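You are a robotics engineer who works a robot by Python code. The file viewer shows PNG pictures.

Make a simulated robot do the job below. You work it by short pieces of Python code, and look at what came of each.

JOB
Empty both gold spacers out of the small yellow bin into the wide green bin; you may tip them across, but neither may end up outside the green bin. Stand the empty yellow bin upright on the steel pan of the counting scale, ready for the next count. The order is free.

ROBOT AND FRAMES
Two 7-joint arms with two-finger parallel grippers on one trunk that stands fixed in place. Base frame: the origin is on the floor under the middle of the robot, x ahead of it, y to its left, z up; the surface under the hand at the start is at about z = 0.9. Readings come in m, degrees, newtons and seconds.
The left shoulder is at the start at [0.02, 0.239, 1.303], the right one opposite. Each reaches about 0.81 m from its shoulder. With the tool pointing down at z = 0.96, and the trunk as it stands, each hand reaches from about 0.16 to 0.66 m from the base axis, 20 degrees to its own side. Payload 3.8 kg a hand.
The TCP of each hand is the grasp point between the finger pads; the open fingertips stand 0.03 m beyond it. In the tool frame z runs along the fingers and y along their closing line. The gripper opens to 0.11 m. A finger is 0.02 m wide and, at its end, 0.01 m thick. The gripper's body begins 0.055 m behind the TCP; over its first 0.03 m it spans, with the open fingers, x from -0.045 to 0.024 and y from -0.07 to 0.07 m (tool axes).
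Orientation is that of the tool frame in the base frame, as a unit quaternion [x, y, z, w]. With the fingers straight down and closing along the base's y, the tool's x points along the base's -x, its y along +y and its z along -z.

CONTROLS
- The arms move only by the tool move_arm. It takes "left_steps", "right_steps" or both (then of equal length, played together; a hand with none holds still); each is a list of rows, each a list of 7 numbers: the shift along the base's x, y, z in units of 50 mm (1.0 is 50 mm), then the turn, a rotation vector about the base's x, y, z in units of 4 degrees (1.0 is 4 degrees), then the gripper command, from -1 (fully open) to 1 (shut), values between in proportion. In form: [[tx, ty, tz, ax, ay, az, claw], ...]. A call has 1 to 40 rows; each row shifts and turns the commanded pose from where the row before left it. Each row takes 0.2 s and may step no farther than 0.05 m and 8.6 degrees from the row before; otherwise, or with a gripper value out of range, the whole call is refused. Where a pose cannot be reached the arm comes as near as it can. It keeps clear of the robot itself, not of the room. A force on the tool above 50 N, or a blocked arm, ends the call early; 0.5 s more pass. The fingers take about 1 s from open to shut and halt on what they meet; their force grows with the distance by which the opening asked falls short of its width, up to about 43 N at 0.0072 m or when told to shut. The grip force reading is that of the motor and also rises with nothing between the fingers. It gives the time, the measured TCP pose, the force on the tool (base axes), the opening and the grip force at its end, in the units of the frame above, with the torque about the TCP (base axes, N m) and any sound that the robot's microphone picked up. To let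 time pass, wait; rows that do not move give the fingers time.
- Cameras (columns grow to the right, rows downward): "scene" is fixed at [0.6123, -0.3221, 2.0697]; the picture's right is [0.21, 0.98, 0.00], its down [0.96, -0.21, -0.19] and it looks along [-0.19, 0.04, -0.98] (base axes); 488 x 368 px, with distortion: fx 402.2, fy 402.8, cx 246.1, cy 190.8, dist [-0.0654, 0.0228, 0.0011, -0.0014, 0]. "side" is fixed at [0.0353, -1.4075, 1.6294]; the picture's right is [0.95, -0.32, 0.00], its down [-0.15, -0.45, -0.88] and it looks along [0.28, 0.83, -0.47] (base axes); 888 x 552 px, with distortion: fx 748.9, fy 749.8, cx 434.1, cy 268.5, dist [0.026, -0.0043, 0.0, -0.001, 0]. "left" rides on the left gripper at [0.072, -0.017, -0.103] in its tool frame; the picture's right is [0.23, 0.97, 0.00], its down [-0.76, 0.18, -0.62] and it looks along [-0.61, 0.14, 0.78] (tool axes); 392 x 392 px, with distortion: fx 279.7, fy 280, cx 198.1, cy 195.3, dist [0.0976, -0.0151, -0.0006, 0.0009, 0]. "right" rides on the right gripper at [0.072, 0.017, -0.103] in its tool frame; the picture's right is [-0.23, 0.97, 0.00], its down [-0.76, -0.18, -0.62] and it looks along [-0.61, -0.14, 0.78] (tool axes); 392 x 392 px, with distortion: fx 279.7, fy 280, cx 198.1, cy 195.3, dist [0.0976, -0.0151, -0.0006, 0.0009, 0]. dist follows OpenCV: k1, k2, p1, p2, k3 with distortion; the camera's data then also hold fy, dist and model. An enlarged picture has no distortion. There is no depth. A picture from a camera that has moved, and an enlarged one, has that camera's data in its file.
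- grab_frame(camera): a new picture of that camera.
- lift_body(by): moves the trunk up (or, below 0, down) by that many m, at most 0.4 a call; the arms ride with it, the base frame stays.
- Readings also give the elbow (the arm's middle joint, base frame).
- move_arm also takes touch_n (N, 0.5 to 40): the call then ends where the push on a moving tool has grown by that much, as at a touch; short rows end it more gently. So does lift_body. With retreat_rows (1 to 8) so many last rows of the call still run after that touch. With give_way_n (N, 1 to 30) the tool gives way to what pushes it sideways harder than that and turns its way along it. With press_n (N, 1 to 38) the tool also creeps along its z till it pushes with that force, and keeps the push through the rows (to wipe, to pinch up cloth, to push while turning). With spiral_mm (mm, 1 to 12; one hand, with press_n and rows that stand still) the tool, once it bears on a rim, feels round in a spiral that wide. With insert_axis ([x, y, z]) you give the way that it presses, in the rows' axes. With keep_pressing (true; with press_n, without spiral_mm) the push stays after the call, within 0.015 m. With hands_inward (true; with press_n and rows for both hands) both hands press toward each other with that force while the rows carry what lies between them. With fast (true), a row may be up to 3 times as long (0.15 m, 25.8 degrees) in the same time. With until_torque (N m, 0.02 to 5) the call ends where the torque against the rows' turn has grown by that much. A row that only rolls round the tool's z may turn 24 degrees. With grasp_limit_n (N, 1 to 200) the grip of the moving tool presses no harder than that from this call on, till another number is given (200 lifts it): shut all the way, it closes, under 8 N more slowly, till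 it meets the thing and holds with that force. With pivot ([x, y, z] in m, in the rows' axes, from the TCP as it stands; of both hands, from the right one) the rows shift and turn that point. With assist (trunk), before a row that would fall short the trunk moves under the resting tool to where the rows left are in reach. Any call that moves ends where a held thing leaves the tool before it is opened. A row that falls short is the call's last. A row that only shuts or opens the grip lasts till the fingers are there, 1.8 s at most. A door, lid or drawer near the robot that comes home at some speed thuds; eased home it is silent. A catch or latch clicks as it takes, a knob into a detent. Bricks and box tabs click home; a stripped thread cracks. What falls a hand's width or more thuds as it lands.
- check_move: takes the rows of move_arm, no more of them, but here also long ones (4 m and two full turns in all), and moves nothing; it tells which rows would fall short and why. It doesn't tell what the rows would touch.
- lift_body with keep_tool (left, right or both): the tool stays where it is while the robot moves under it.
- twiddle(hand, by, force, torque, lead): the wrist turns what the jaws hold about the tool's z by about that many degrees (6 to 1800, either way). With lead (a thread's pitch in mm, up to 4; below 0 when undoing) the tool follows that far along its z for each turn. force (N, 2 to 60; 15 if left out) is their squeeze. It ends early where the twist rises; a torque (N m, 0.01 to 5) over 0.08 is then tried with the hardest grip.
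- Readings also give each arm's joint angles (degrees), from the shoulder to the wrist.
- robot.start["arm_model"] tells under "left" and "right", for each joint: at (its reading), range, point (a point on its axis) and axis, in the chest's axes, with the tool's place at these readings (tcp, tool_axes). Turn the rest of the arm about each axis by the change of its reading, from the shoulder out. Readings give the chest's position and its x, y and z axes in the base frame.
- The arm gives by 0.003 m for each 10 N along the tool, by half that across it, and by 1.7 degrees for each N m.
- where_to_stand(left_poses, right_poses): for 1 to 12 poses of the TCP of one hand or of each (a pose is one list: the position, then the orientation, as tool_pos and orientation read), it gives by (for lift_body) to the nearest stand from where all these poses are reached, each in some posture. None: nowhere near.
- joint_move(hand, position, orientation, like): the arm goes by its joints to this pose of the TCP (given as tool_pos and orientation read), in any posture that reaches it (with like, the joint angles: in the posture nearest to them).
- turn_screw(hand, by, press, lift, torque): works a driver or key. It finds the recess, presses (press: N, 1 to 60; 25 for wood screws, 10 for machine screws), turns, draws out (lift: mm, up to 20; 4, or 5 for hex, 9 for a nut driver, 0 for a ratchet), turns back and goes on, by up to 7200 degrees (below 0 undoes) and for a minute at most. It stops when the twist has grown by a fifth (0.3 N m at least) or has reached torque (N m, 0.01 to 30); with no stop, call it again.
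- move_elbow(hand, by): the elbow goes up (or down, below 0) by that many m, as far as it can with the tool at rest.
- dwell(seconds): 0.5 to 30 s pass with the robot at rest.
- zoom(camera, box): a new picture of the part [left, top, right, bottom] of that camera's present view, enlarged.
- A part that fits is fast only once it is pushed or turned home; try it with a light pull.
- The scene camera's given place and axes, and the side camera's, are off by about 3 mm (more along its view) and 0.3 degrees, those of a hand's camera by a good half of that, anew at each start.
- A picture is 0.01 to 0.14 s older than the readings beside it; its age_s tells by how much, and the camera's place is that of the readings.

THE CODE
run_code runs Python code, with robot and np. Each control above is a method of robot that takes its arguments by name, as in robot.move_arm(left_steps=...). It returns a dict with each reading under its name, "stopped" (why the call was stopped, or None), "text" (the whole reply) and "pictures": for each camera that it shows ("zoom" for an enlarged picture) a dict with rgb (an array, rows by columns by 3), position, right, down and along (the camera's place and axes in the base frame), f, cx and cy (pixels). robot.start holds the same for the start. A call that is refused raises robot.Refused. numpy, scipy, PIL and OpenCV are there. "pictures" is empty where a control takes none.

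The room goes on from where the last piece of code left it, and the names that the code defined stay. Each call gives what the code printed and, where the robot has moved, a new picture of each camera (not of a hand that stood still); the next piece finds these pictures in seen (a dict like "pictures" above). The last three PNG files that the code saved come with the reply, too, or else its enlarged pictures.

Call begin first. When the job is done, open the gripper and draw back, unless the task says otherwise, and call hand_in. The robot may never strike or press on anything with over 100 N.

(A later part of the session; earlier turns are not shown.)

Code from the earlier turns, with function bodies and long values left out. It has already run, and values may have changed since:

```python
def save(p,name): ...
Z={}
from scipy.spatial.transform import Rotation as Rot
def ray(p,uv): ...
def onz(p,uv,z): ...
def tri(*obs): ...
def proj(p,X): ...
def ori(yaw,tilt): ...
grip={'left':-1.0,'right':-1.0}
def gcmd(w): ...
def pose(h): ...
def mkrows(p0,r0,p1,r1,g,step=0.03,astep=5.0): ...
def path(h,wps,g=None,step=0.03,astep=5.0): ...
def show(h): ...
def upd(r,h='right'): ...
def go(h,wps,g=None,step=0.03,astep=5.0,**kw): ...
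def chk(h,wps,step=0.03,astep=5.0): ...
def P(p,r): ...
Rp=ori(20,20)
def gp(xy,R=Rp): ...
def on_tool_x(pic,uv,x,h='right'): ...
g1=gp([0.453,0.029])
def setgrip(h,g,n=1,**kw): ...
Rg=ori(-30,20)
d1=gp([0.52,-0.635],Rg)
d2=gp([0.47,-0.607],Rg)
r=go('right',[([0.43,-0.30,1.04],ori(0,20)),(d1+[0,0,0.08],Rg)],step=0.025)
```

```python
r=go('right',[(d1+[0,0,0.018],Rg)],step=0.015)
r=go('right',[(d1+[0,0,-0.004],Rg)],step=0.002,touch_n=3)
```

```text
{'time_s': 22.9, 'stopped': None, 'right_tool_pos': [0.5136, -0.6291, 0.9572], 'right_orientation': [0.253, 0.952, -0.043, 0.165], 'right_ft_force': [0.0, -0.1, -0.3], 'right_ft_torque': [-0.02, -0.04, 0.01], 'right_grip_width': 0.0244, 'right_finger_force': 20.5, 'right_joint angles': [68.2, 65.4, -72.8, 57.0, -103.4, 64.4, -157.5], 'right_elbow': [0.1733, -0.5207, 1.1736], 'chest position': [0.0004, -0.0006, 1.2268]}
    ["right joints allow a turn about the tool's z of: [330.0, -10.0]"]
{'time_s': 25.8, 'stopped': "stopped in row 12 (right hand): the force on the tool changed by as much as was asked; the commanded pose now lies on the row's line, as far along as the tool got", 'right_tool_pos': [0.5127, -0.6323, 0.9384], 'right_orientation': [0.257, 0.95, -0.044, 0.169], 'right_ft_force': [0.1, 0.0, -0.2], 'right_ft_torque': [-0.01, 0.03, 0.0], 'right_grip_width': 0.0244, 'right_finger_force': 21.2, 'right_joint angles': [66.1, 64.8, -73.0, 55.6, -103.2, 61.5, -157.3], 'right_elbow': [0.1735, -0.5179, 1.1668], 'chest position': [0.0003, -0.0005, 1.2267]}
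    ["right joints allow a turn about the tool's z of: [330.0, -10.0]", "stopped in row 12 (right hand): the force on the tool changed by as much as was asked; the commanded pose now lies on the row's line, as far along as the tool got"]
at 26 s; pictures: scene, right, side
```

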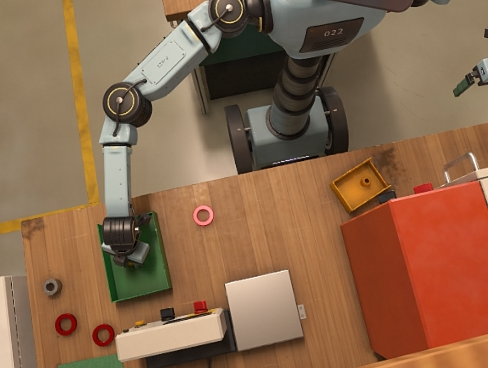

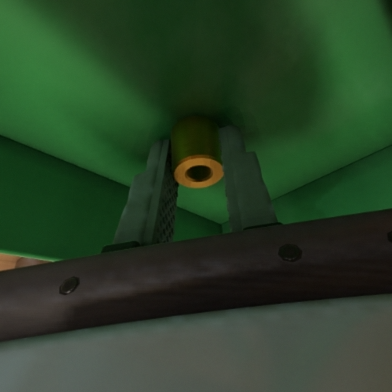

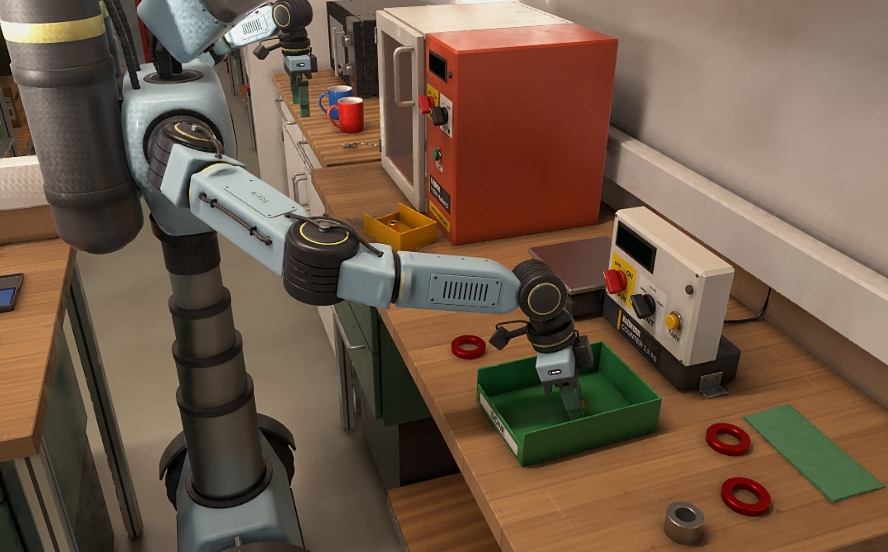

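```python
r=setgrip('right',gcmd(0.044),3)
r=go('right',[(d1+[0,0,0.09],Rg)],step=0.015)
g2=gp([0.436,0.0765])
r=go('right',[([0.43,-0.30,1.04],ori(0,20)),([0.42,0.03,1.04],Rp),(g2+[0,0,0.085],Rp)],step=0.03)
r=go('right',[(g2+[0,0,0.045],Rp)],step=0.012)
Z['r3']=robot.zoom(camera='right',box=[100,20,320,240])['pictures']['zoom']
```

```text
{'time_s': 26.8, 'stopped': None, 'right_tool_pos': [0.5144, -0.631, 0.9372], 'right_orientation': [0.257, 0.95, -0.044, 0.169], 'right_ft_force': [0.5, -0.5, -0.6], 'right_ft_torque': [0.01, -0.01, 0.02], 'right_grip_width': 0.044, 'right_finger_force': 0.0, 'right_joint angles': [66.1, 64.5, -73.0, 55.3, -103.2, 61.5, -157.5], 'right_elbow': [0.1747, -0.5182, 1.1669], 'chest position': [0.0004, -0.0006, 1.2268]}
    ["right joints allow a turn about the tool's z of: [330.0, -10.0]"]
{'time_s': 28.6, 'stopped': None, 'right_tool_pos': [0.5137, -0.6313, 1.0295], 'right_orientation': [0.254, 0.951, -0.048, 0.168], 'right_ft_force': [-0.2, -0.3, 0.9], 'right_ft_torque': [0.02, -0.01, -0.02], 'right_grip_width': 0.044, 'right_finger_force': 0.1, 'right_joint angles': [75.6, 67.6, -70.6, 60.4, -105.6, 73.9, -157.5], 'right_elbow': [0.1651, -0.5249, 1.1975], 'chest position': [0.0004, -0.0005, 1.2268]}
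    ["right joints allow a turn about the tool's z of: [330.0, -10.0]"]
{'time_s': 34.3, 'stopped': None, 'right_tool_pos': [0.4291, 0.0754, 1.0254], 'right_orientation': [-0.171, 0.97, 0.028, 0.169], 'right_ft_force': [-0.6, -0.5, 0.4], 'right_ft_torque': [0.02, -0.03, -0.03], 'right_grip_width': 0.044, 'right_finger_force': 0.0, 'right_joint angles': [79.4, 5.9, -82.9, 97.1, -118.5, 90.3, -111.4], 'right_elbow': [0.3415, -0.2436, 1.1707], 'chest position': [-0.0002, 0.0005, 1.2272]}
    ["right joints allow a turn about the tool's z of: [310.0, -70.0]"]
{'time_s': 35.5, 'stopped': None, 'right_tool_pos': [0.4292, 0.0739, 0.982], 'right_orientation': [-0.172, 0.97, 0.033, 0.171], 'right_ft_force': [0.4, -0.3, -1.2], 'right_ft_torque': [-0.01, -0.01, -0.01], 'right_grip_width': 0.044, 'right_finger_force': 0.0, 'right_joint angles': [75.5, 6.7, -85.6, 96.7, -122.7, 86.6, -111.3], 'right_elbow': [0.3315, -0.2461, 1.1462], 'chest position': [-0.0001, 0.0005, 1.2252]}
    ["right joints allow a turn about the tool's z of: [310.0, -70.0]"]
at 35 s; pictures: scene, right, side, 051_zoom.png
```

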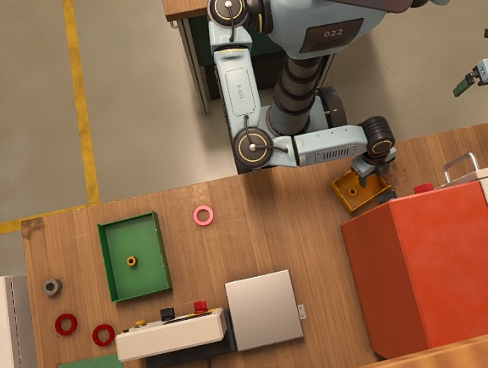

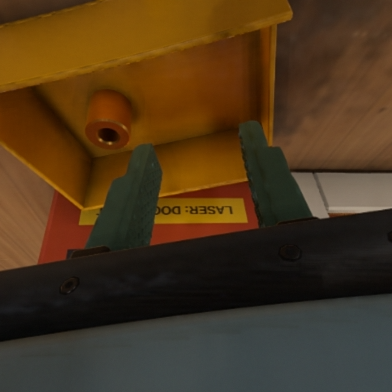

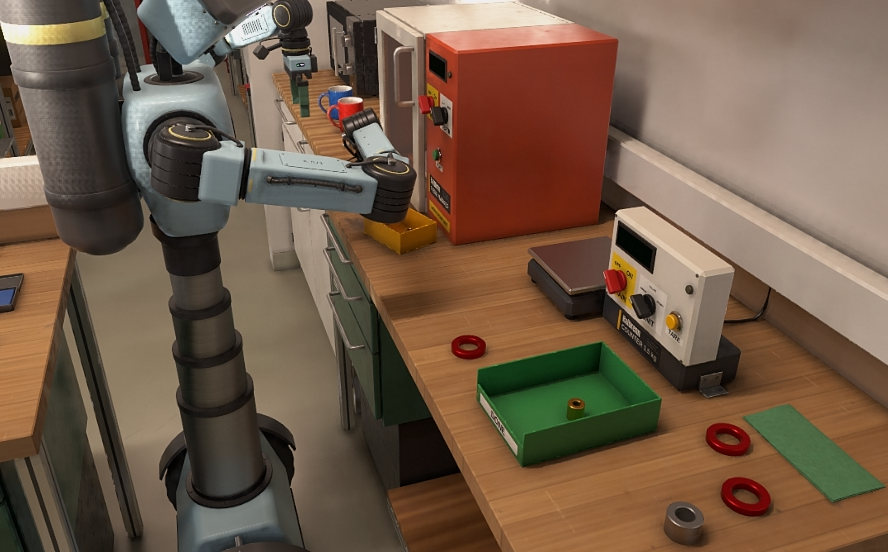

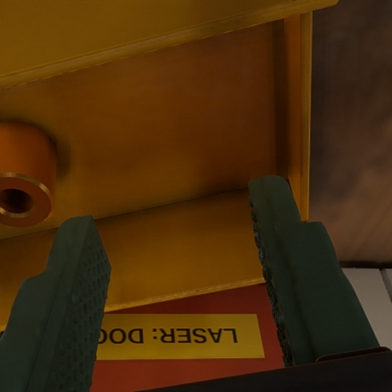

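```python
pr=seen['right']
print('spacer',onz(pr,(107,135),0.928))
print('B',onz(pr,(292,13),0.948),'D',onz(pr,(83,209),0.948))
Z['r3b']=robot.zoom(camera='right',box=[50,60,170,180])['pictures']['zoom']
Z['s_y2']=robot.zoom(camera='scene',box=[315,140,415,230])['pictures']['zoom']
Z['d_y2']=robot.zoom(camera='side',box=[345,175,475,275])['pictures']['zoom']
```

```text
spacer [0.4584 0.0259 0.928 ]
B [0.3739 0.1028 0.948 ] D [0.5143 0.0036 0.948 ]
at 35 s; pictures: 053_zoom.png, 054_zoom.png, 055_zoom.png
```

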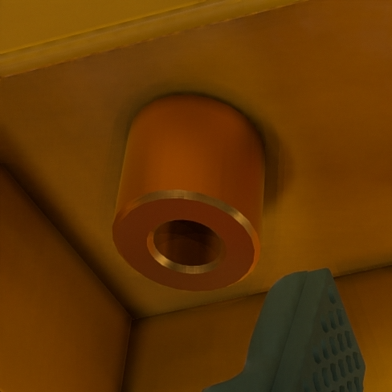

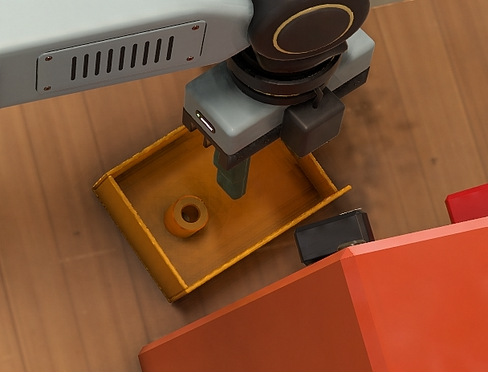

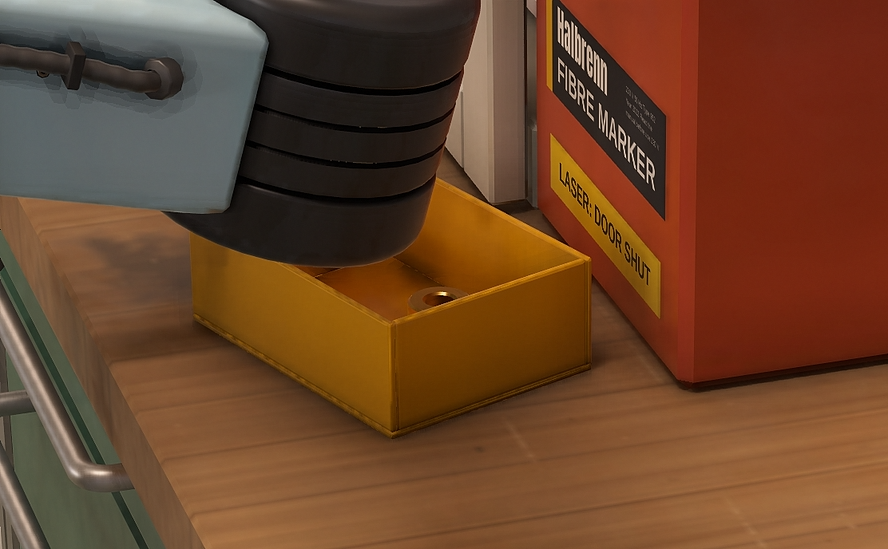

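```python
print(tri((Z['r3b'],(186,241)),(Z['s_y2'],(190,213))),onz(Z['r3b'],(186,241),0.928))
g2=gp([0.459,0.0265])
r=go('right',[(g2+[0,0,0.05],Rp)],g=gcmd(0.037),step=0.012)
r=go('right',[(g2+[0,0,0.04],Rp)],step=0.012)
Z['r4']=robot.zoom(camera='right',box=[100,20,320,240])['pictures']['zoom']
```

```text
(array([0.4603, 0.0272, 0.9264]), [0.0013, 0.0013]) [0.4578 0.0265 0.928 ]
{'time_s': 36.8, 'stopped': None, 'right_tool_pos': [0.4521, 0.0224, 0.9899], 'right_orientation': [-0.172, 0.97, 0.033, 0.171], 'right_ft_force': [-0.5, -0.2, -0.3], 'right_ft_torque': [-0.03, -0.02, 0.03], 'right_grip_width': 0.0373, 'right_finger_force': 0.2, 'right_joint angles': [76.6, 15.1, -84.4, 100.1, -120.4, 85.0, -116.1], 'right_elbow': [0.3308, -0.2923, 1.1521], 'chest position': [-0.0001, 0.0004, 1.2252]}
    ["right joints allow a turn about the tool's z of: [320.0, -60.0]"]
{'time_s': 37.5, 'stopped': None, 'right_tool_pos': [0.4542, 0.023, 0.9797], 'right_orientation': [-0.173, 0.97, 0.029, 0.17], 'right_ft_force': [-0.4, -0.2, 0.5], 'right_ft_torque': [-0.03, -0.01, -0.01], 'right_grip_width': 0.0373, 'right_finger_force': 0.0, 'right_joint angles': [75.9, 14.5, -85.4, 99.0, -121.2, 84.3, -116.2], 'right_elbow': [0.3281, -0.2898, 1.151], 'chest position': [-0.0001, 0.0003, 1.2252]}
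    ["right joints allow a turn about the tool's z of: [320.0, -60.0]"]
at 37 s; pictures: scene, right, side, 058_zoom.png
```

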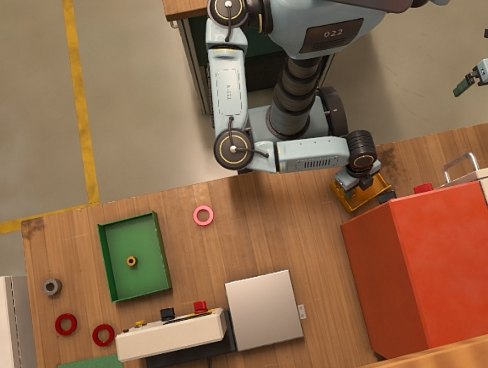

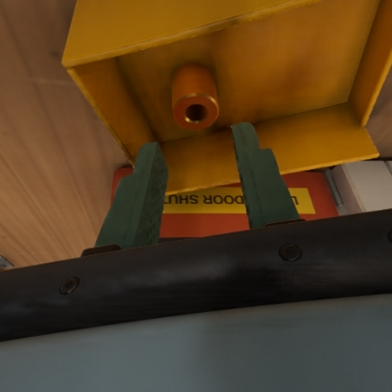

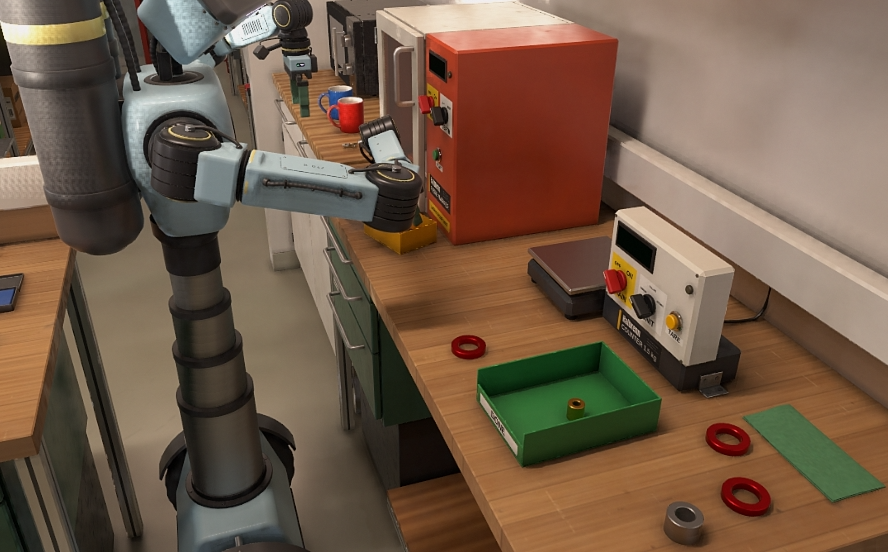

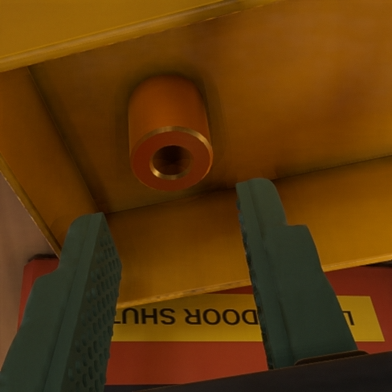

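```python
p,R=pose('right')
X=onz(Z['r4'],(171,159),0.928);print(X,R.inv().apply(X-p))
g2=gp([0.459,0.0275])
r=go('right',[(g2,Rp)],step=0.006,touch_n=4)
if r['stopped'] is None:
    r=setgrip('right',1.0,3,grasp_limit_n=20)
    if 0.021<r['right_grip_width']<0.028:
        r=go('right',[(g2+[0,0,0.07],Rp),([0.43,0.0,1.04],Rp)],step=0.015)
```

```text
[0.4583 0.0267 0.928 ] [0.0127 0.0022 0.0504]
{'time_s': 39.5, 'stopped': None, 'right_tool_pos': [0.4523, 0.0255, 0.9371], 'right_orientation': [-0.169, 0.97, 0.027, 0.174], 'right_ft_force': [0.8, 0.1, -0.3], 'right_ft_torque': [-0.02, 0.03, -0.03], 'right_grip_width': 0.0373, 'right_finger_force': 0.0, 'right_joint angles': [72.5, 13.9, -88.7, 96.9, -125.6, 80.6, -115.2], 'right_elbow': [0.3225, -0.2878, 1.1281], 'chest position': [-0.0001, 0.0004, 1.2252]}
    ["right joints allow a turn about the tool's z of: [320.0, -70.0]"]
{'time_s': 41.1, 'stopped': None, 'right_tool_pos': [0.4522, 0.0256, 0.9371], 'right_orientation': [-0.169, 0.97, 0.027, 0.174], 'right_ft_force': [0.1, -1.2, 0.0], 'right_ft_torque': [0.01, -0.04, 0.01], 'right_grip_width': 0.0246, 'right_finger_force': 19.9, 'right_joint angles': [72.5, 13.9, -88.6, 96.9, -125.6, 80.6, -115.2], 'right_elbow': [0.3225, -0.2878, 1.1281], 'chest position': [-0.0001, 0.0005, 1.2252]}
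    ["right joints allow a turn about the tool's z of: [320.0, -70.0]"]
{'time_s': 43.3, 'stopped': None, 'right_tool_pos': [0.4313, 0.0001, 1.0427], 'right_orientation': [-0.17, 0.97, 0.03, 0.169], 'right_ft_force': [-0.3, 0.5, 0.2], 'right_ft_torque': [-0.01, -0.02, 0.0], 'right_grip_width': 0.0246, 'right_finger_force': 20.1, 'right_joint angles': [80.3, 18.8, -80.4, 108.3, -115.2, 91.3, -113.4], 'right_elbow': [0.332, -0.3142, 1.1776], 'chest position': [-0.0, -0.0005, 1.2262]}
    ["right joints allow a turn about the tool's z of: [300.0, -60.0]"]
at 43 s; pictures: scene, right, side
```

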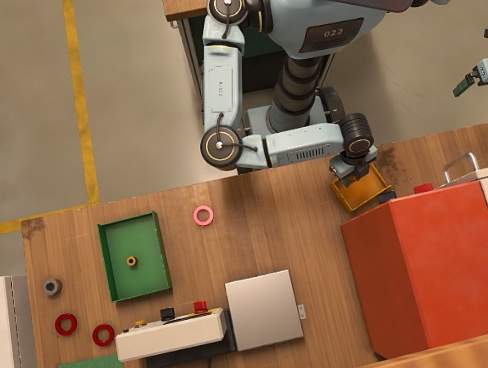

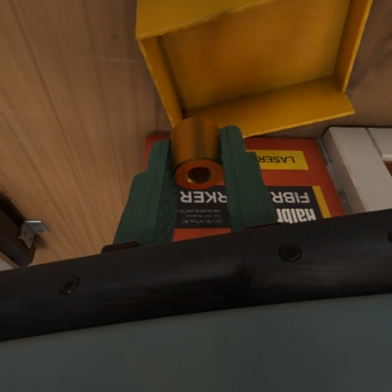

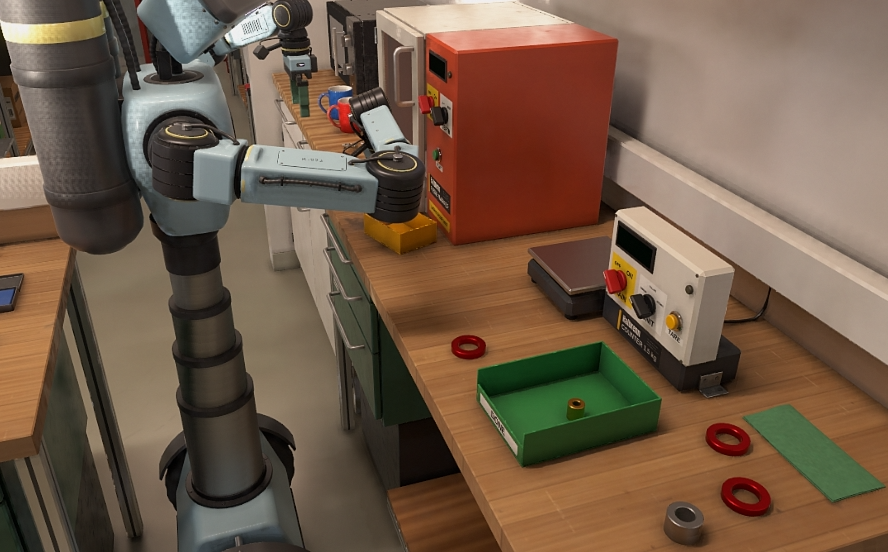

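```python
r=go('right',[([0.43,-0.30,1.04],ori(0,20)),(d2+[0,0,0.08],Rg)],step=0.025)
```

```text
{'time_s': 48.9, 'stopped': None, 'right_tool_pos': [0.465, -0.6016, 1.0186], 'right_orientation': [0.254, 0.951, -0.046, 0.171], 'right_ft_force': [-0.1, -0.1, -0.8], 'right_ft_torque': [-0.02, 0.0, 0.03], 'right_grip_width': 0.0246, 'right_finger_force': 19.8, 'right_joint angles': [69.3, 78.8, -70.0, 81.3, -104.9, 71.9, -146.4], 'right_elbow': [0.1073, -0.55, 1.2042], 'chest position': [0.0001, -0.0005, 1.2262]}
    ["right joints allow a turn about the tool's z of: [320.0, -20.0]"]
at 49 s; pictures: scene, right, side
```

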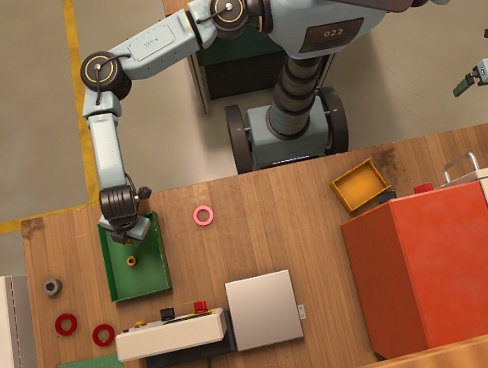

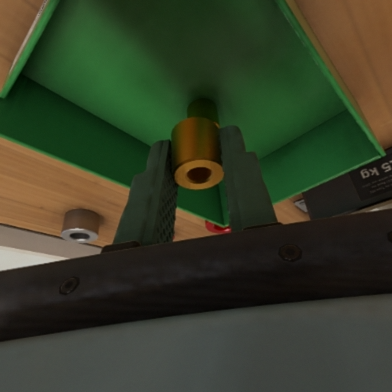

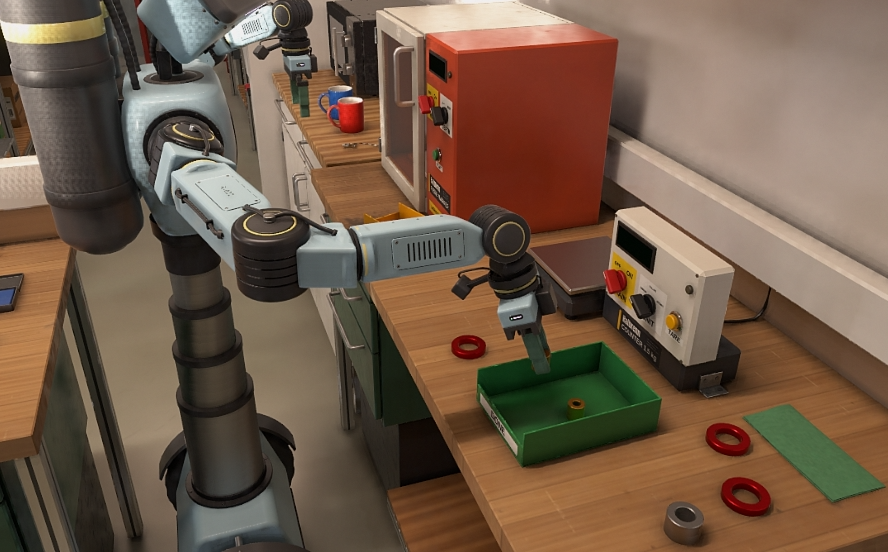

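```python
d2=gp([0.468,-0.613],Rg)
r=go('right',[(d2+[0,0,0.016],Rg)],step=0.015)
r=go('right',[(d2+[0,0,-0.006],Rg)],step=0.002,touch_n=3)
if r['right_tool_pos'][2]<0.941:
    r=setgrip('right',gcmd(0.044),3)
    r=go('right',[(d2+[0,0,0.10],Rg)],step=0.015)
```

```text
{'time_s': 50.2, 'stopped': None, 'right_tool_pos': [0.4599, -0.6107, 0.9542], 'right_orientation': [0.255, 0.952, -0.042, 0.165], 'right_ft_force': [0.3, 0.2, -0.8], 'right_ft_torque': [-0.03, -0.01, -0.02], 'right_grip_width': 0.0246, 'right_finger_force': 20.7, 'right_joint angles': [66.9, 77.5, -77.8, 77.4, -103.1, 61.9, -146.9], 'right_elbow': [0.1158, -0.5483, 1.1906], 'chest position': [-0.0005, 0.0005, 1.225]}
    ["right joints allow a turn about the tool's z of: [320.0, -20.0]"]
{'time_s': 53.1, 'stopped': "stopped in row 11 (right hand): the force on the tool changed by as much as was asked; the commanded pose now lies on the row's line, as far along as the tool got", 'right_tool_pos': [0.4604, -0.61, 0.9377], 'right_orientation': [0.254, 0.951, -0.046, 0.169], 'right_ft_force': [-0.9, 0.3, 1.2], 'right_ft_torque': [0.01, 0.0, 0.03], 'right_grip_width': 0.0246, 'right_finger_force': 20.6, 'right_joint angles': [65.0, 76.6, -78.4, 76.6, -104.2, 59.2, -146.0], 'right_elbow': [0.1179, -0.5441, 1.1849], 'chest position': [-0.0006, 0.0007, 1.225]}
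    ["right joints allow a turn about the tool's z of: [320.0, -20.0]", "stopped in row 11 (right hand): the force on the tool changed by as much as was asked; the commanded pose now lies on the row's line, as far along as the tool got"]
{'time_s': 54.0, 'stopped': None, 'right_tool_pos': [0.4604, -0.61, 0.9377], 'right_orientation': [0.254, 0.951, -0.046, 0.169], 'right_ft_force': [-0.2, -0.7, -0.2], 'right_ft_torque': [0.02, 0.01, -0.02], 'right_grip_width': 0.0444, 'right_finger_force': 0.1, 'right_joint angles': [65.0, 76.6, -78.4, 76.6, -104.2, 59.2, -146.0], 'right_elbow': [0.1179, -0.5441, 1.1849], 'chest position': [-0.0005, 0.0006, 1.225]}
    ["right joints allow a turn about the tool's z of: [320.0, -20.0]"]
{'time_s': 55.9, 'stopped': None, 'right_tool_pos': [0.4621, -0.6079, 1.0393], 'right_orientation': [0.256, 0.951, -0.046, 0.167], 'right_ft_force': [0.4, -1.1, 0.8], 'right_ft_torque': [0.0, -0.03, -0.01], 'right_grip_width': 0.0444, 'right_finger_force': 0.1, 'right_joint angles': [74.0, 79.0, -71.8, 80.2, -104.0, 74.9, -148.0], 'right_elbow': [0.1101, -0.5503, 1.2063], 'chest position': [-0.0005, 0.0006, 1.225]}
    ["right joints allow a turn about the tool's z of: [320.0, -20.0]"]
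at 56 s; pictures: scene, right, side
```

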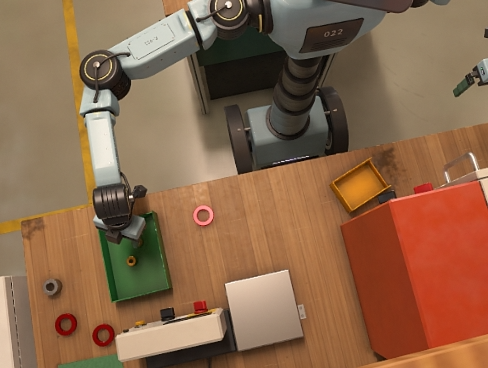

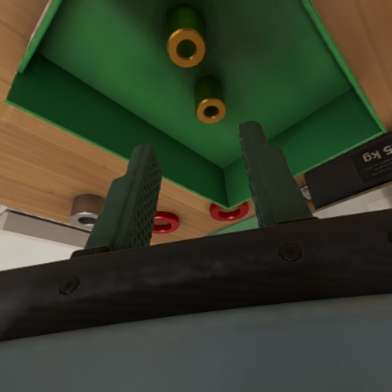

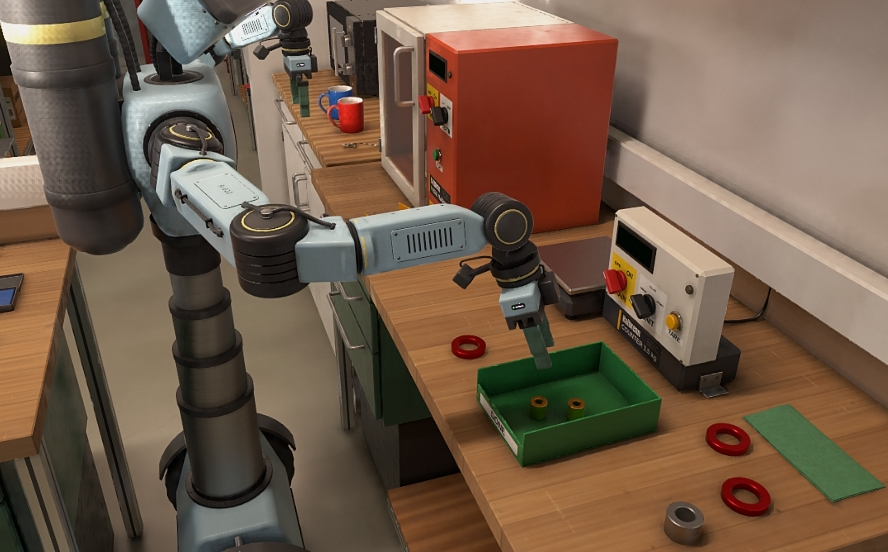

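```python
A=np.array([0.423,-0.030]);u=np.array([-np.sin(np.radians(20)),np.cos(np.radians(20))]);w=np.array([u[1],-u[0]])
Rb=ori(110,30)
gb=np.r_[A+0.05*u+0.0013*w,0.944];print(gb)
Rs=ori(0,30); ps=np.array([0.706,-0.251,1.007])
pre=[([0.42,-0.35,1.06],ori(30,25)),([0.41,-0.15,1.05],Rb)]
chk('right',pre+[(gb+[0,0,0.07],Rb),(gb,Rb),(gb+[0,0,0.05],Rb),([0.42,-0.22,1.06],Rb),([0.48,-0.25,1.06],Rs),(ps+[0,0,0.05],Rs),(ps,Rs)],step=0.1,astep=15)
r=go('right',pre,g=gcmd(0.036),step=0.03,astep=6)
```

```text
[0.4071 0.0174 0.944 ]
right hand would fall short: row 6, 7, 8, 9, 10, 11, 12, 13, 14, 15, 16, 17, 18, 19, 20, 21, 22, 23 (row 6: joint 7 at its end (1 is at the shoulder); short by 0.028 m and 12.0 degrees; another posture of the arm reaches the last pose; with assist the robot looks for a place from which the rows are in reach)
{'time_s': 59.1, 'stopped': None, 'right_tool_pos': [0.4213, -0.3476, 1.0584], 'right_orientation': [-0.267, 0.939, 0.059, 0.207], 'right_ft_force': [-0.3, -0.7, -0.2], 'right_ft_torque': [0.02, 0.02, 0.0], 'right_grip_width': 0.0364, 'right_finger_force': 0.0, 'right_joint angles': [74.3, 80.0, -72.5, 119.2, -94.5, 68.3, -172.5], 'right_elbow': [0.1029, -0.5545, 1.2155], 'chest position': [-0.0012, 0.0009, 1.2298]}
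    ['right hand out of reach, approached as far as the arm can: row 12 (row 12: joint 7 at its end (1 is at the shoulder); short by 0.009 m and 4.0 degrees)', "right joints allow a turn about the tool's z of: [340.0, 0.0]"]
at 59 s; pictures: scene, right, side
```

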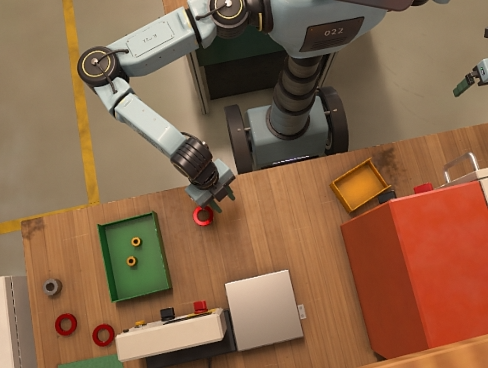

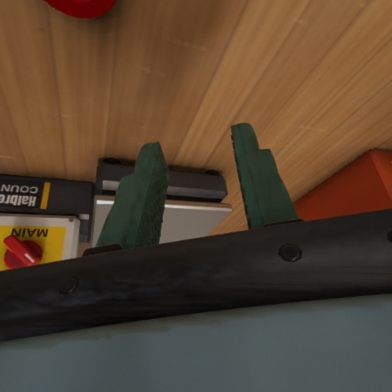

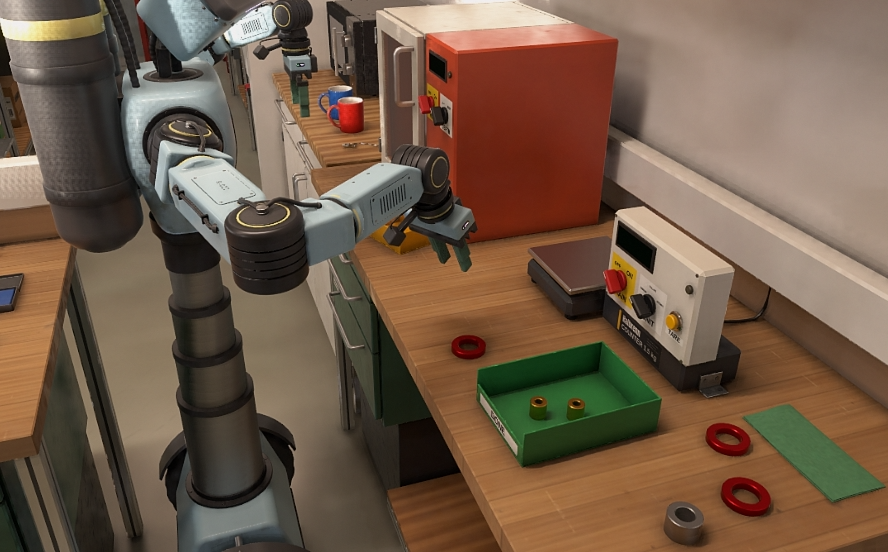

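```python
F=Rot.from_euler('z',180,degrees=True)
def roll(R,a): return R*Rot.from_euler('z',a,degrees=True)
p,R=pose('right')
pm=[0.42,-0.30,1.07]
rollw=[(pm,roll(ori(30,25),60)),(pm,roll(ori(45,25),120)),(pm,roll(ori(60,25),180))]
Rb=ori(110,30)*F; Rs=ori(0,30)*F
pre=[([0.41,-0.15,1.05],Rb)]
chk('right',rollw+pre+[(gb+[0,0,0.07],Rb),(gb,Rb),(gb+[0,0,0.05],Rb),([0.42,-0.22,1.06],Rb),([0.48,-0.25,1.06],Rs),(ps+[0,0,0.05],Rs),(ps,Rs)],step=0.1,astep=25)
```

```text
every row is in reach
at 59 s; pictures: scene, side
```

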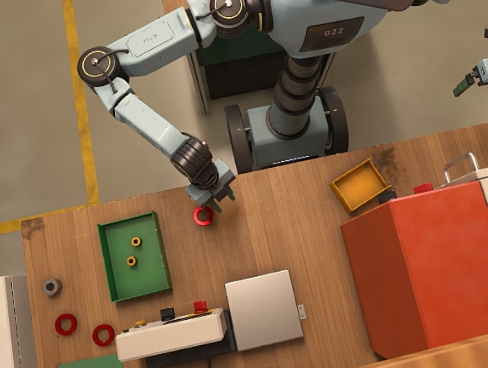

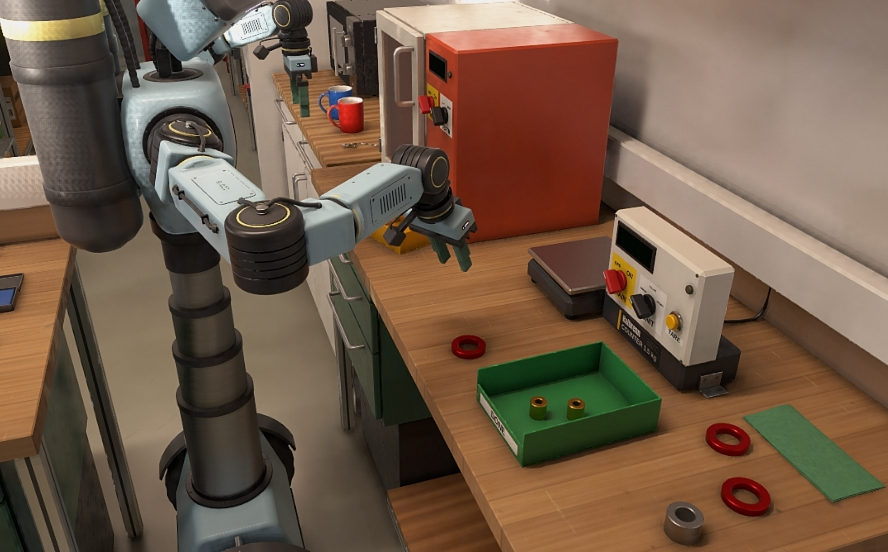

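```python
r=go('right',rollw,astep=7)
if 'out of reach' not in r['text']:
    r=go('right',pre+[([0.40,-0.05,1.03],Rb)],astep=6,step=0.025)
```

```text
{'time_s': 64.2, 'stopped': None, 'right_tool_pos': [0.4204, -0.3004, 1.0712], 'right_orientation': [0.847, 0.486, 0.185, -0.109], 'right_ft_force': [-0.2, 1.4, 0.3], 'right_ft_torque': [0.01, -0.02, 0.04], 'right_grip_width': 0.0364, 'right_finger_force': 0.0, 'right_joint angles': [76.2, 73.5, -71.6, 115.0, -82.9, 73.0, -19.7], 'right_elbow': [0.1406, -0.5424, 1.2117], 'chest position': [0.0007, -0.0007, 1.2303]}
    ["right joints allow a turn about the tool's z of: [190.0, -150.0]"]
{'time_s': 67.5, 'stopped': None, 'right_tool_pos': [0.3992, -0.0476, 1.0291], 'right_orientation': [0.553, 0.792, 0.149, -0.209], 'right_ft_force': [-0.4, -0.2, 0.2], 'right_ft_torque': [0.01, 0.01, 0.01], 'right_grip_width': 0.0364, 'right_finger_force': 0.2, 'right_joint angles': [74.7, 35.1, -76.7, 105.1, -80.9, 75.1, -43.7], 'right_elbow': [0.2919, -0.3996, 1.1615], 'chest position': [0.0004, -0.0004, 1.2295]}
    ["right joints allow a turn about the tool's z of: [220.0, -120.0]"]
at 67 s; pictures: scene, right, side
```

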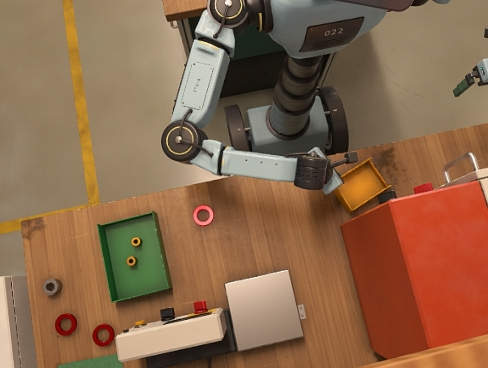

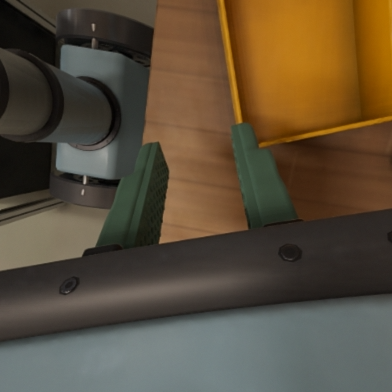

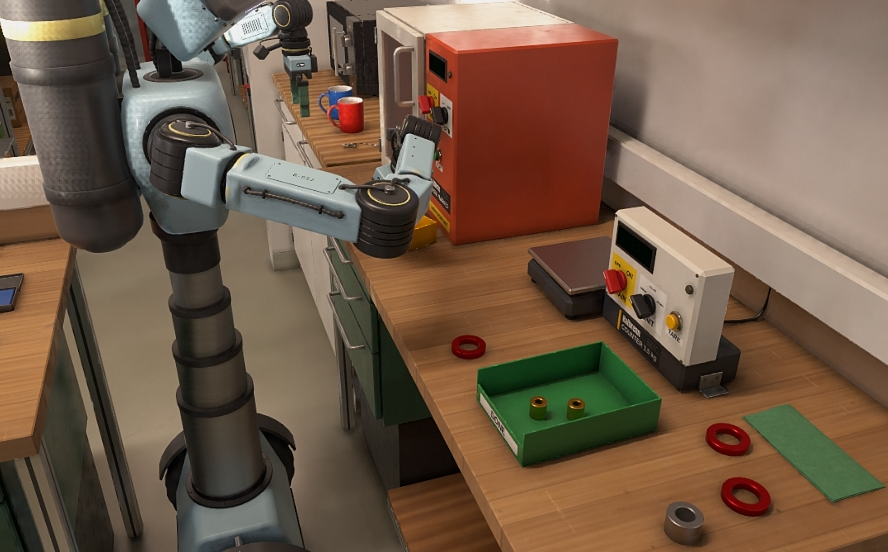

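```python
pr=seen['right']
print(onz(pr,(220,2),0.948),onz(pr,(238,110),0.948),onz(pr,(270,144),0.948),onz(pr,(388,119),0.948))
r=go('right',[(gb+[0,0,0.05],Rb)],step=0.015)
Z['r5']=robot.zoom(camera='right',box=[100,0,340,240])['pictures']['zoom']
```

```text
[0.3882 0.0598 0.948 ] [ 0.4119 -0.0033  0.948 ] [ 0.438  -0.0229  0.948 ] [0.5073 0.0023 0.948 ]
{'time_s': 68.8, 'stopped': None, 'right_tool_pos': [0.4062, 0.017, 0.9947], 'right_orientation': [0.553, 0.791, 0.146, -0.216], 'right_ft_force': [0.0, -0.4, -0.3], 'right_ft_torque': [-0.03, 0.05, 0.01], 'right_grip_width': 0.0364, 'right_finger_force': 0.0, 'right_joint angles': [72.6, 24.0, -79.7, 96.4, -85.5, 71.9, -42.2], 'right_elbow': [0.3152, -0.3412, 1.1428], 'chest position': [0.0004, -0.0003, 1.2294]}
    ["right joints allow a turn about the tool's z of: [260.0, -130.0]"]
at 69 s; pictures: scene, right, side, 080_zoom.png
```

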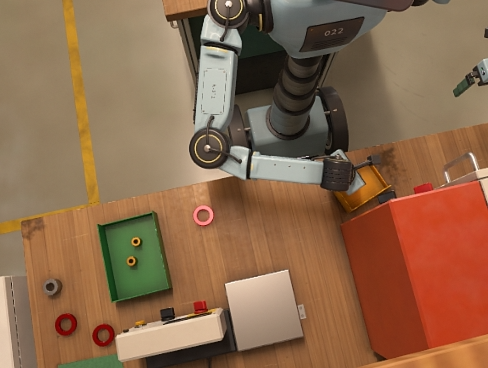

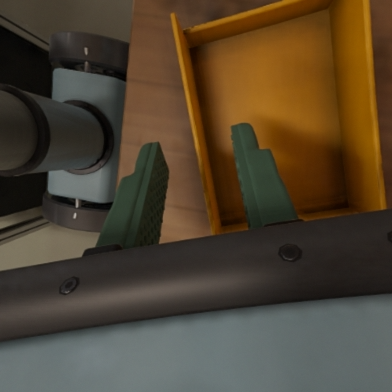

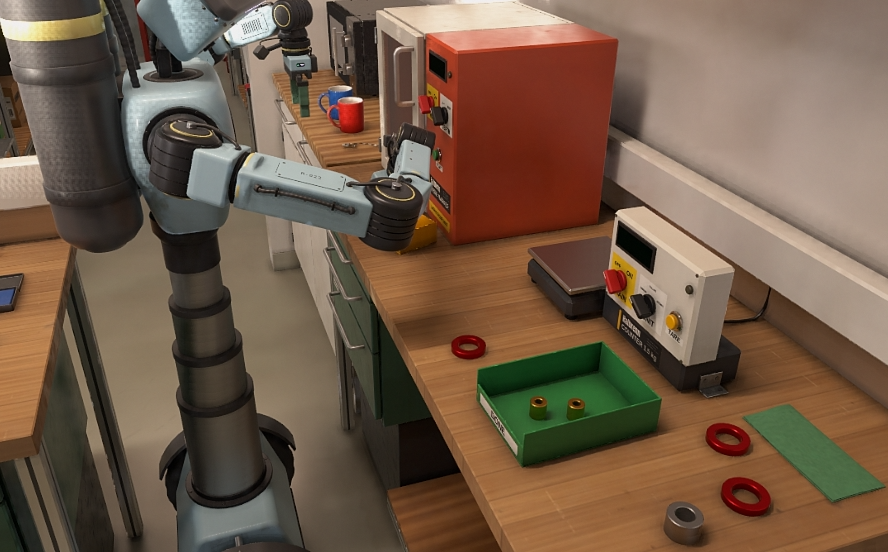

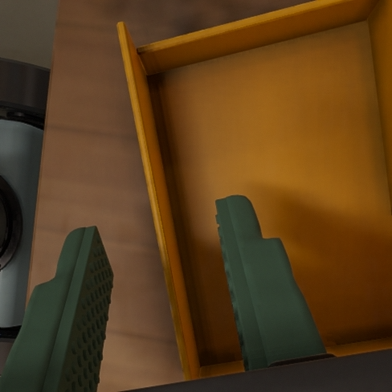

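```python
p,R=pose('right')
W=[onz(Z['r5'],uv,0.948) for uv in [(120.5,23),(190,378)]]
for X in W: print(X,R.inv().apply(X-p))
print('wall yaw',np.degrees(np.arctan2(*(W[0]-W[1])[[1,0]])))
yy=np.mean([R.inv().apply(X-p)[1] for X in W])-0.0017
gb2=np.r_[(p+R.apply([0,yy,0]))[:2],0.944];print(yy,gb2)
assert abs(yy)<0.006
r=go('right',[(gb2+[0,0,0.03],Rb),(gb2,Rb)],step=0.006,touch_n=4)
if r['stopped'] is None:
    r=setgrip('right',gcmd(0.012),2)
    r=setgrip('right',1.0,3,grasp_limit_n=35)
```

```text
[0.3745 0.1026 0.948 ] [0.0554 0.0002 0.0863]
[ 0.419  -0.0189  0.948 ] [-0.0565 -0.0001  0.0211]
wall yaw 110.10005707020542
-0.0016396582563681108 [0.4047 0.0164 0.944 ]
{'time_s': 71.3, 'stopped': None, 'right_tool_pos': [0.4061, 0.0148, 0.9435], 'right_orientation': [0.554, 0.792, 0.149, -0.21], 'right_ft_force': [-0.3, 0.1, -0.4], 'right_ft_torque': [0.01, 0.01, 0.02], 'right_grip_width': 0.0364, 'right_finger_force': 0.1, 'right_joint angles': [68.7, 23.8, -83.3, 94.3, -89.0, 67.0, -45.1], 'right_elbow': [0.3061, -0.339, 1.1225], 'chest position': [0.0004, -0.0004, 1.2294]}
    ["right joints allow a turn about the tool's z of: [220.0, -120.0]"]
{'time_s': 73.0, 'stopped': None, 'right_tool_pos': [0.4066, 0.0147, 0.9434], 'right_orientation': [0.556, 0.79, 0.15, -0.211], 'right_ft_force': [0.3, -0.5, 0.0], 'right_ft_torque': [0.0, 0.02, 0.0], 'right_grip_width': 0.0125, 'right_finger_force': 0.0, 'right_joint angles': [68.6, 23.9, -83.3, 94.4, -89.1, 66.8, -44.6], 'right_elbow': [0.306, -0.3415, 1.1207], 'chest position': [0.0004, -0.0004, 1.2294]}
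    ["right joints allow a turn about the tool's z of: [220.0, -120.0]"]
{'time_s': 74.2, 'stopped': None, 'right_tool_pos': [0.4066, 0.0147, 0.9435], 'right_orientation': [0.556, 0.79, 0.15, -0.211], 'right_ft_force': [0.1, -0.4, 1.1], 'right_ft_torque': [0.04, 0.04, 0.04], 'right_grip_width': 0.0024, 'right_finger_force': 37.1, 'right_joint angles': [68.6, 23.9, -83.2, 94.3, -89.1, 66.9, -44.6], 'right_elbow': [0.306, -0.3415, 1.1207], 'chest position': [0.0004, -0.0004, 1.2294]}
    ["right joints allow a turn about the tool's z of: [220.0, -120.0]"]
at 74 s; pictures: scene, right, side
```

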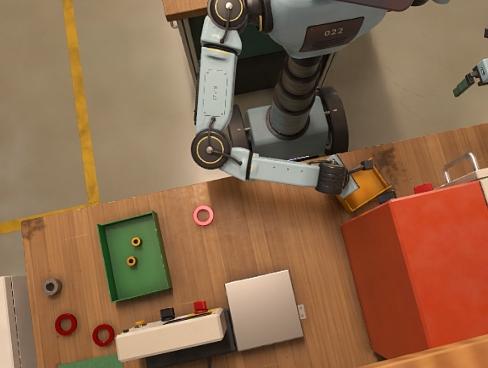

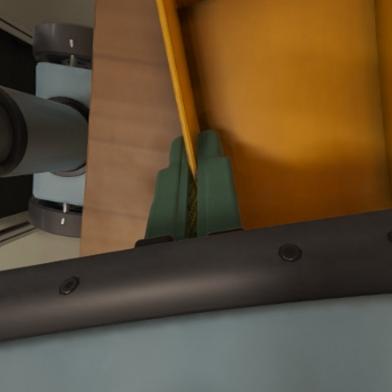

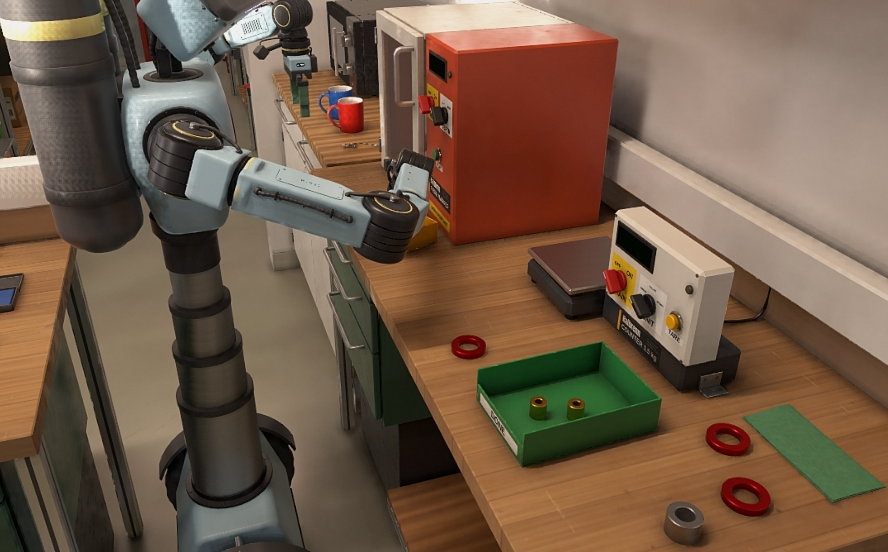

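```python
r=go('right',[([0.403,0.012,0.985],Rb)],step=0.01)
if r['stopped'] is None:
    r=go('right',[([0.39,-0.10,1.02],Rb),([0.41,-0.25,1.055],Rb)],step=0.02)
```

```text
{'time_s': 75.7, 'stopped': None, 'right_tool_pos': [0.4008, 0.012, 0.9842], 'right_orientation': [0.552, 0.793, 0.148, -0.211], 'right_ft_force': [0.2, -0.1, -0.7], 'right_ft_torque': [-0.03, 0.01, -0.01], 'right_grip_width': 0.0024, 'right_finger_force': 36.9, 'right_joint angles': [72.1, 25.1, -81.1, 98.1, -86.5, 70.2, -41.7], 'right_elbow': [0.3108, -0.3505, 1.1388], 'chest position': [0.0004, -0.0004, 1.2294]}
    ["right joints allow a turn about the tool's z of: [210.0, -130.0]"]
{'time_s': 78.9, 'stopped': None, 'right_tool_pos': [0.41, -0.2487, 1.0558], 'right_orientation': [0.552, 0.793, 0.148, -0.211], 'right_ft_force': [0.7, -0.3, -1.5], 'right_ft_torque': [-0.03, 0.0, 0.0], 'right_grip_width': 0.0024, 'right_finger_force': 37.7, 'right_joint angles': [74.8, 60.9, -71.4, 102.7, -68.0, 85.9, -69.2], 'right_elbow': [0.1955, -0.5081, 1.1889], 'chest position': [0.0007, -0.0001, 1.2272]}
    ["right joints allow a turn about the tool's z of: [250.0, -100.0]"]
at 79 s; pictures: scene, right, side
```

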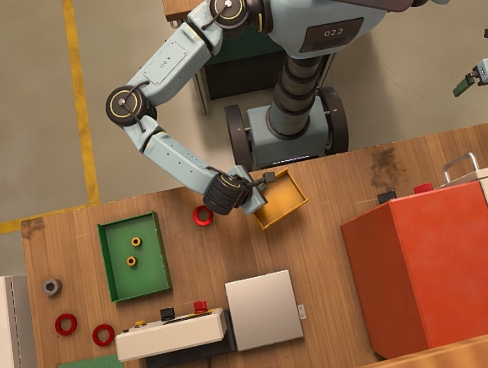

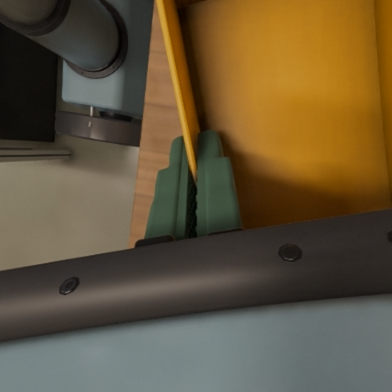

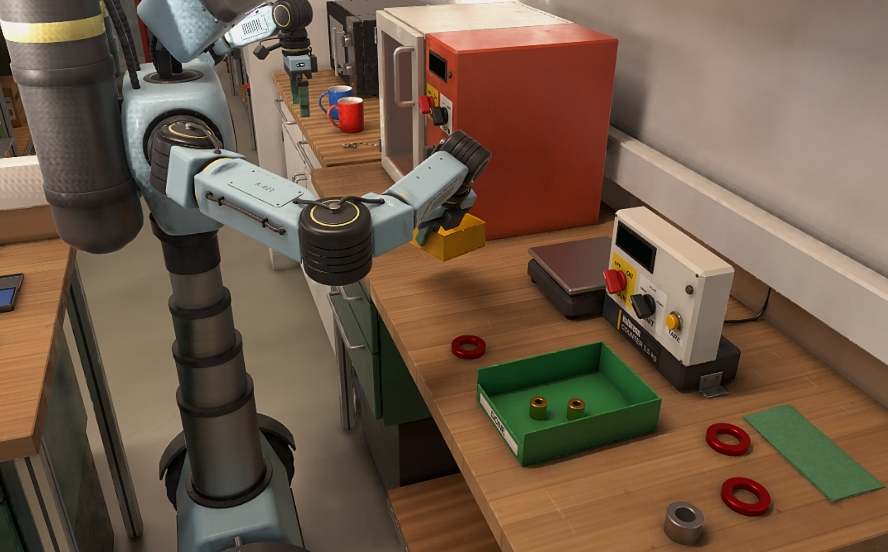

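```python
ps=np.array([0.704,-0.249,1.007])
wps=[([0.46,-0.25,1.055],Rs),(ps+[0,0,0.04],Rs)]
t=robot.check_move(right_steps=path('right',wps+[(ps,Rs)],None,0.05,10))['text'];print(t)
if 'every row' in t:
    r=go('right',wps,step=0.02,astep=5)
    Z['d_p']=robot.zoom(camera='side',box=[490,160,690,330])['pictures']['zoom']
    Z['s_p']=robot.zoom(camera='scene',box=[190,250,340,368])['pictures']['zoom']
```

```text
every row is in reach
{'time_s': 86.5, 'stopped': None, 'right_tool_pos': [0.7076, -0.2499, 1.0482], 'right_orientation': [0.965, -0.004, 0.261, 0.0], 'right_ft_force': [-0.1, -0.1, -0.8], 'right_ft_torque': [0.02, 0.01, -0.03], 'right_grip_width': 0.0024, 'right_finger_force': 37.7, 'right_joint angles': [82.5, 23.0, -74.4, 47.4, -116.1, 66.8, 25.4], 'right_elbow': [0.3278, -0.3389, 1.1948], 'chest position': [0.0002, 0.0004, 1.2282]}
    ["right joints allow a turn about the tool's z of: [150.0, -200.0]"]
at 86 s; pictures: scene, right, side, 091_zoom.png, 092_zoom.png
```

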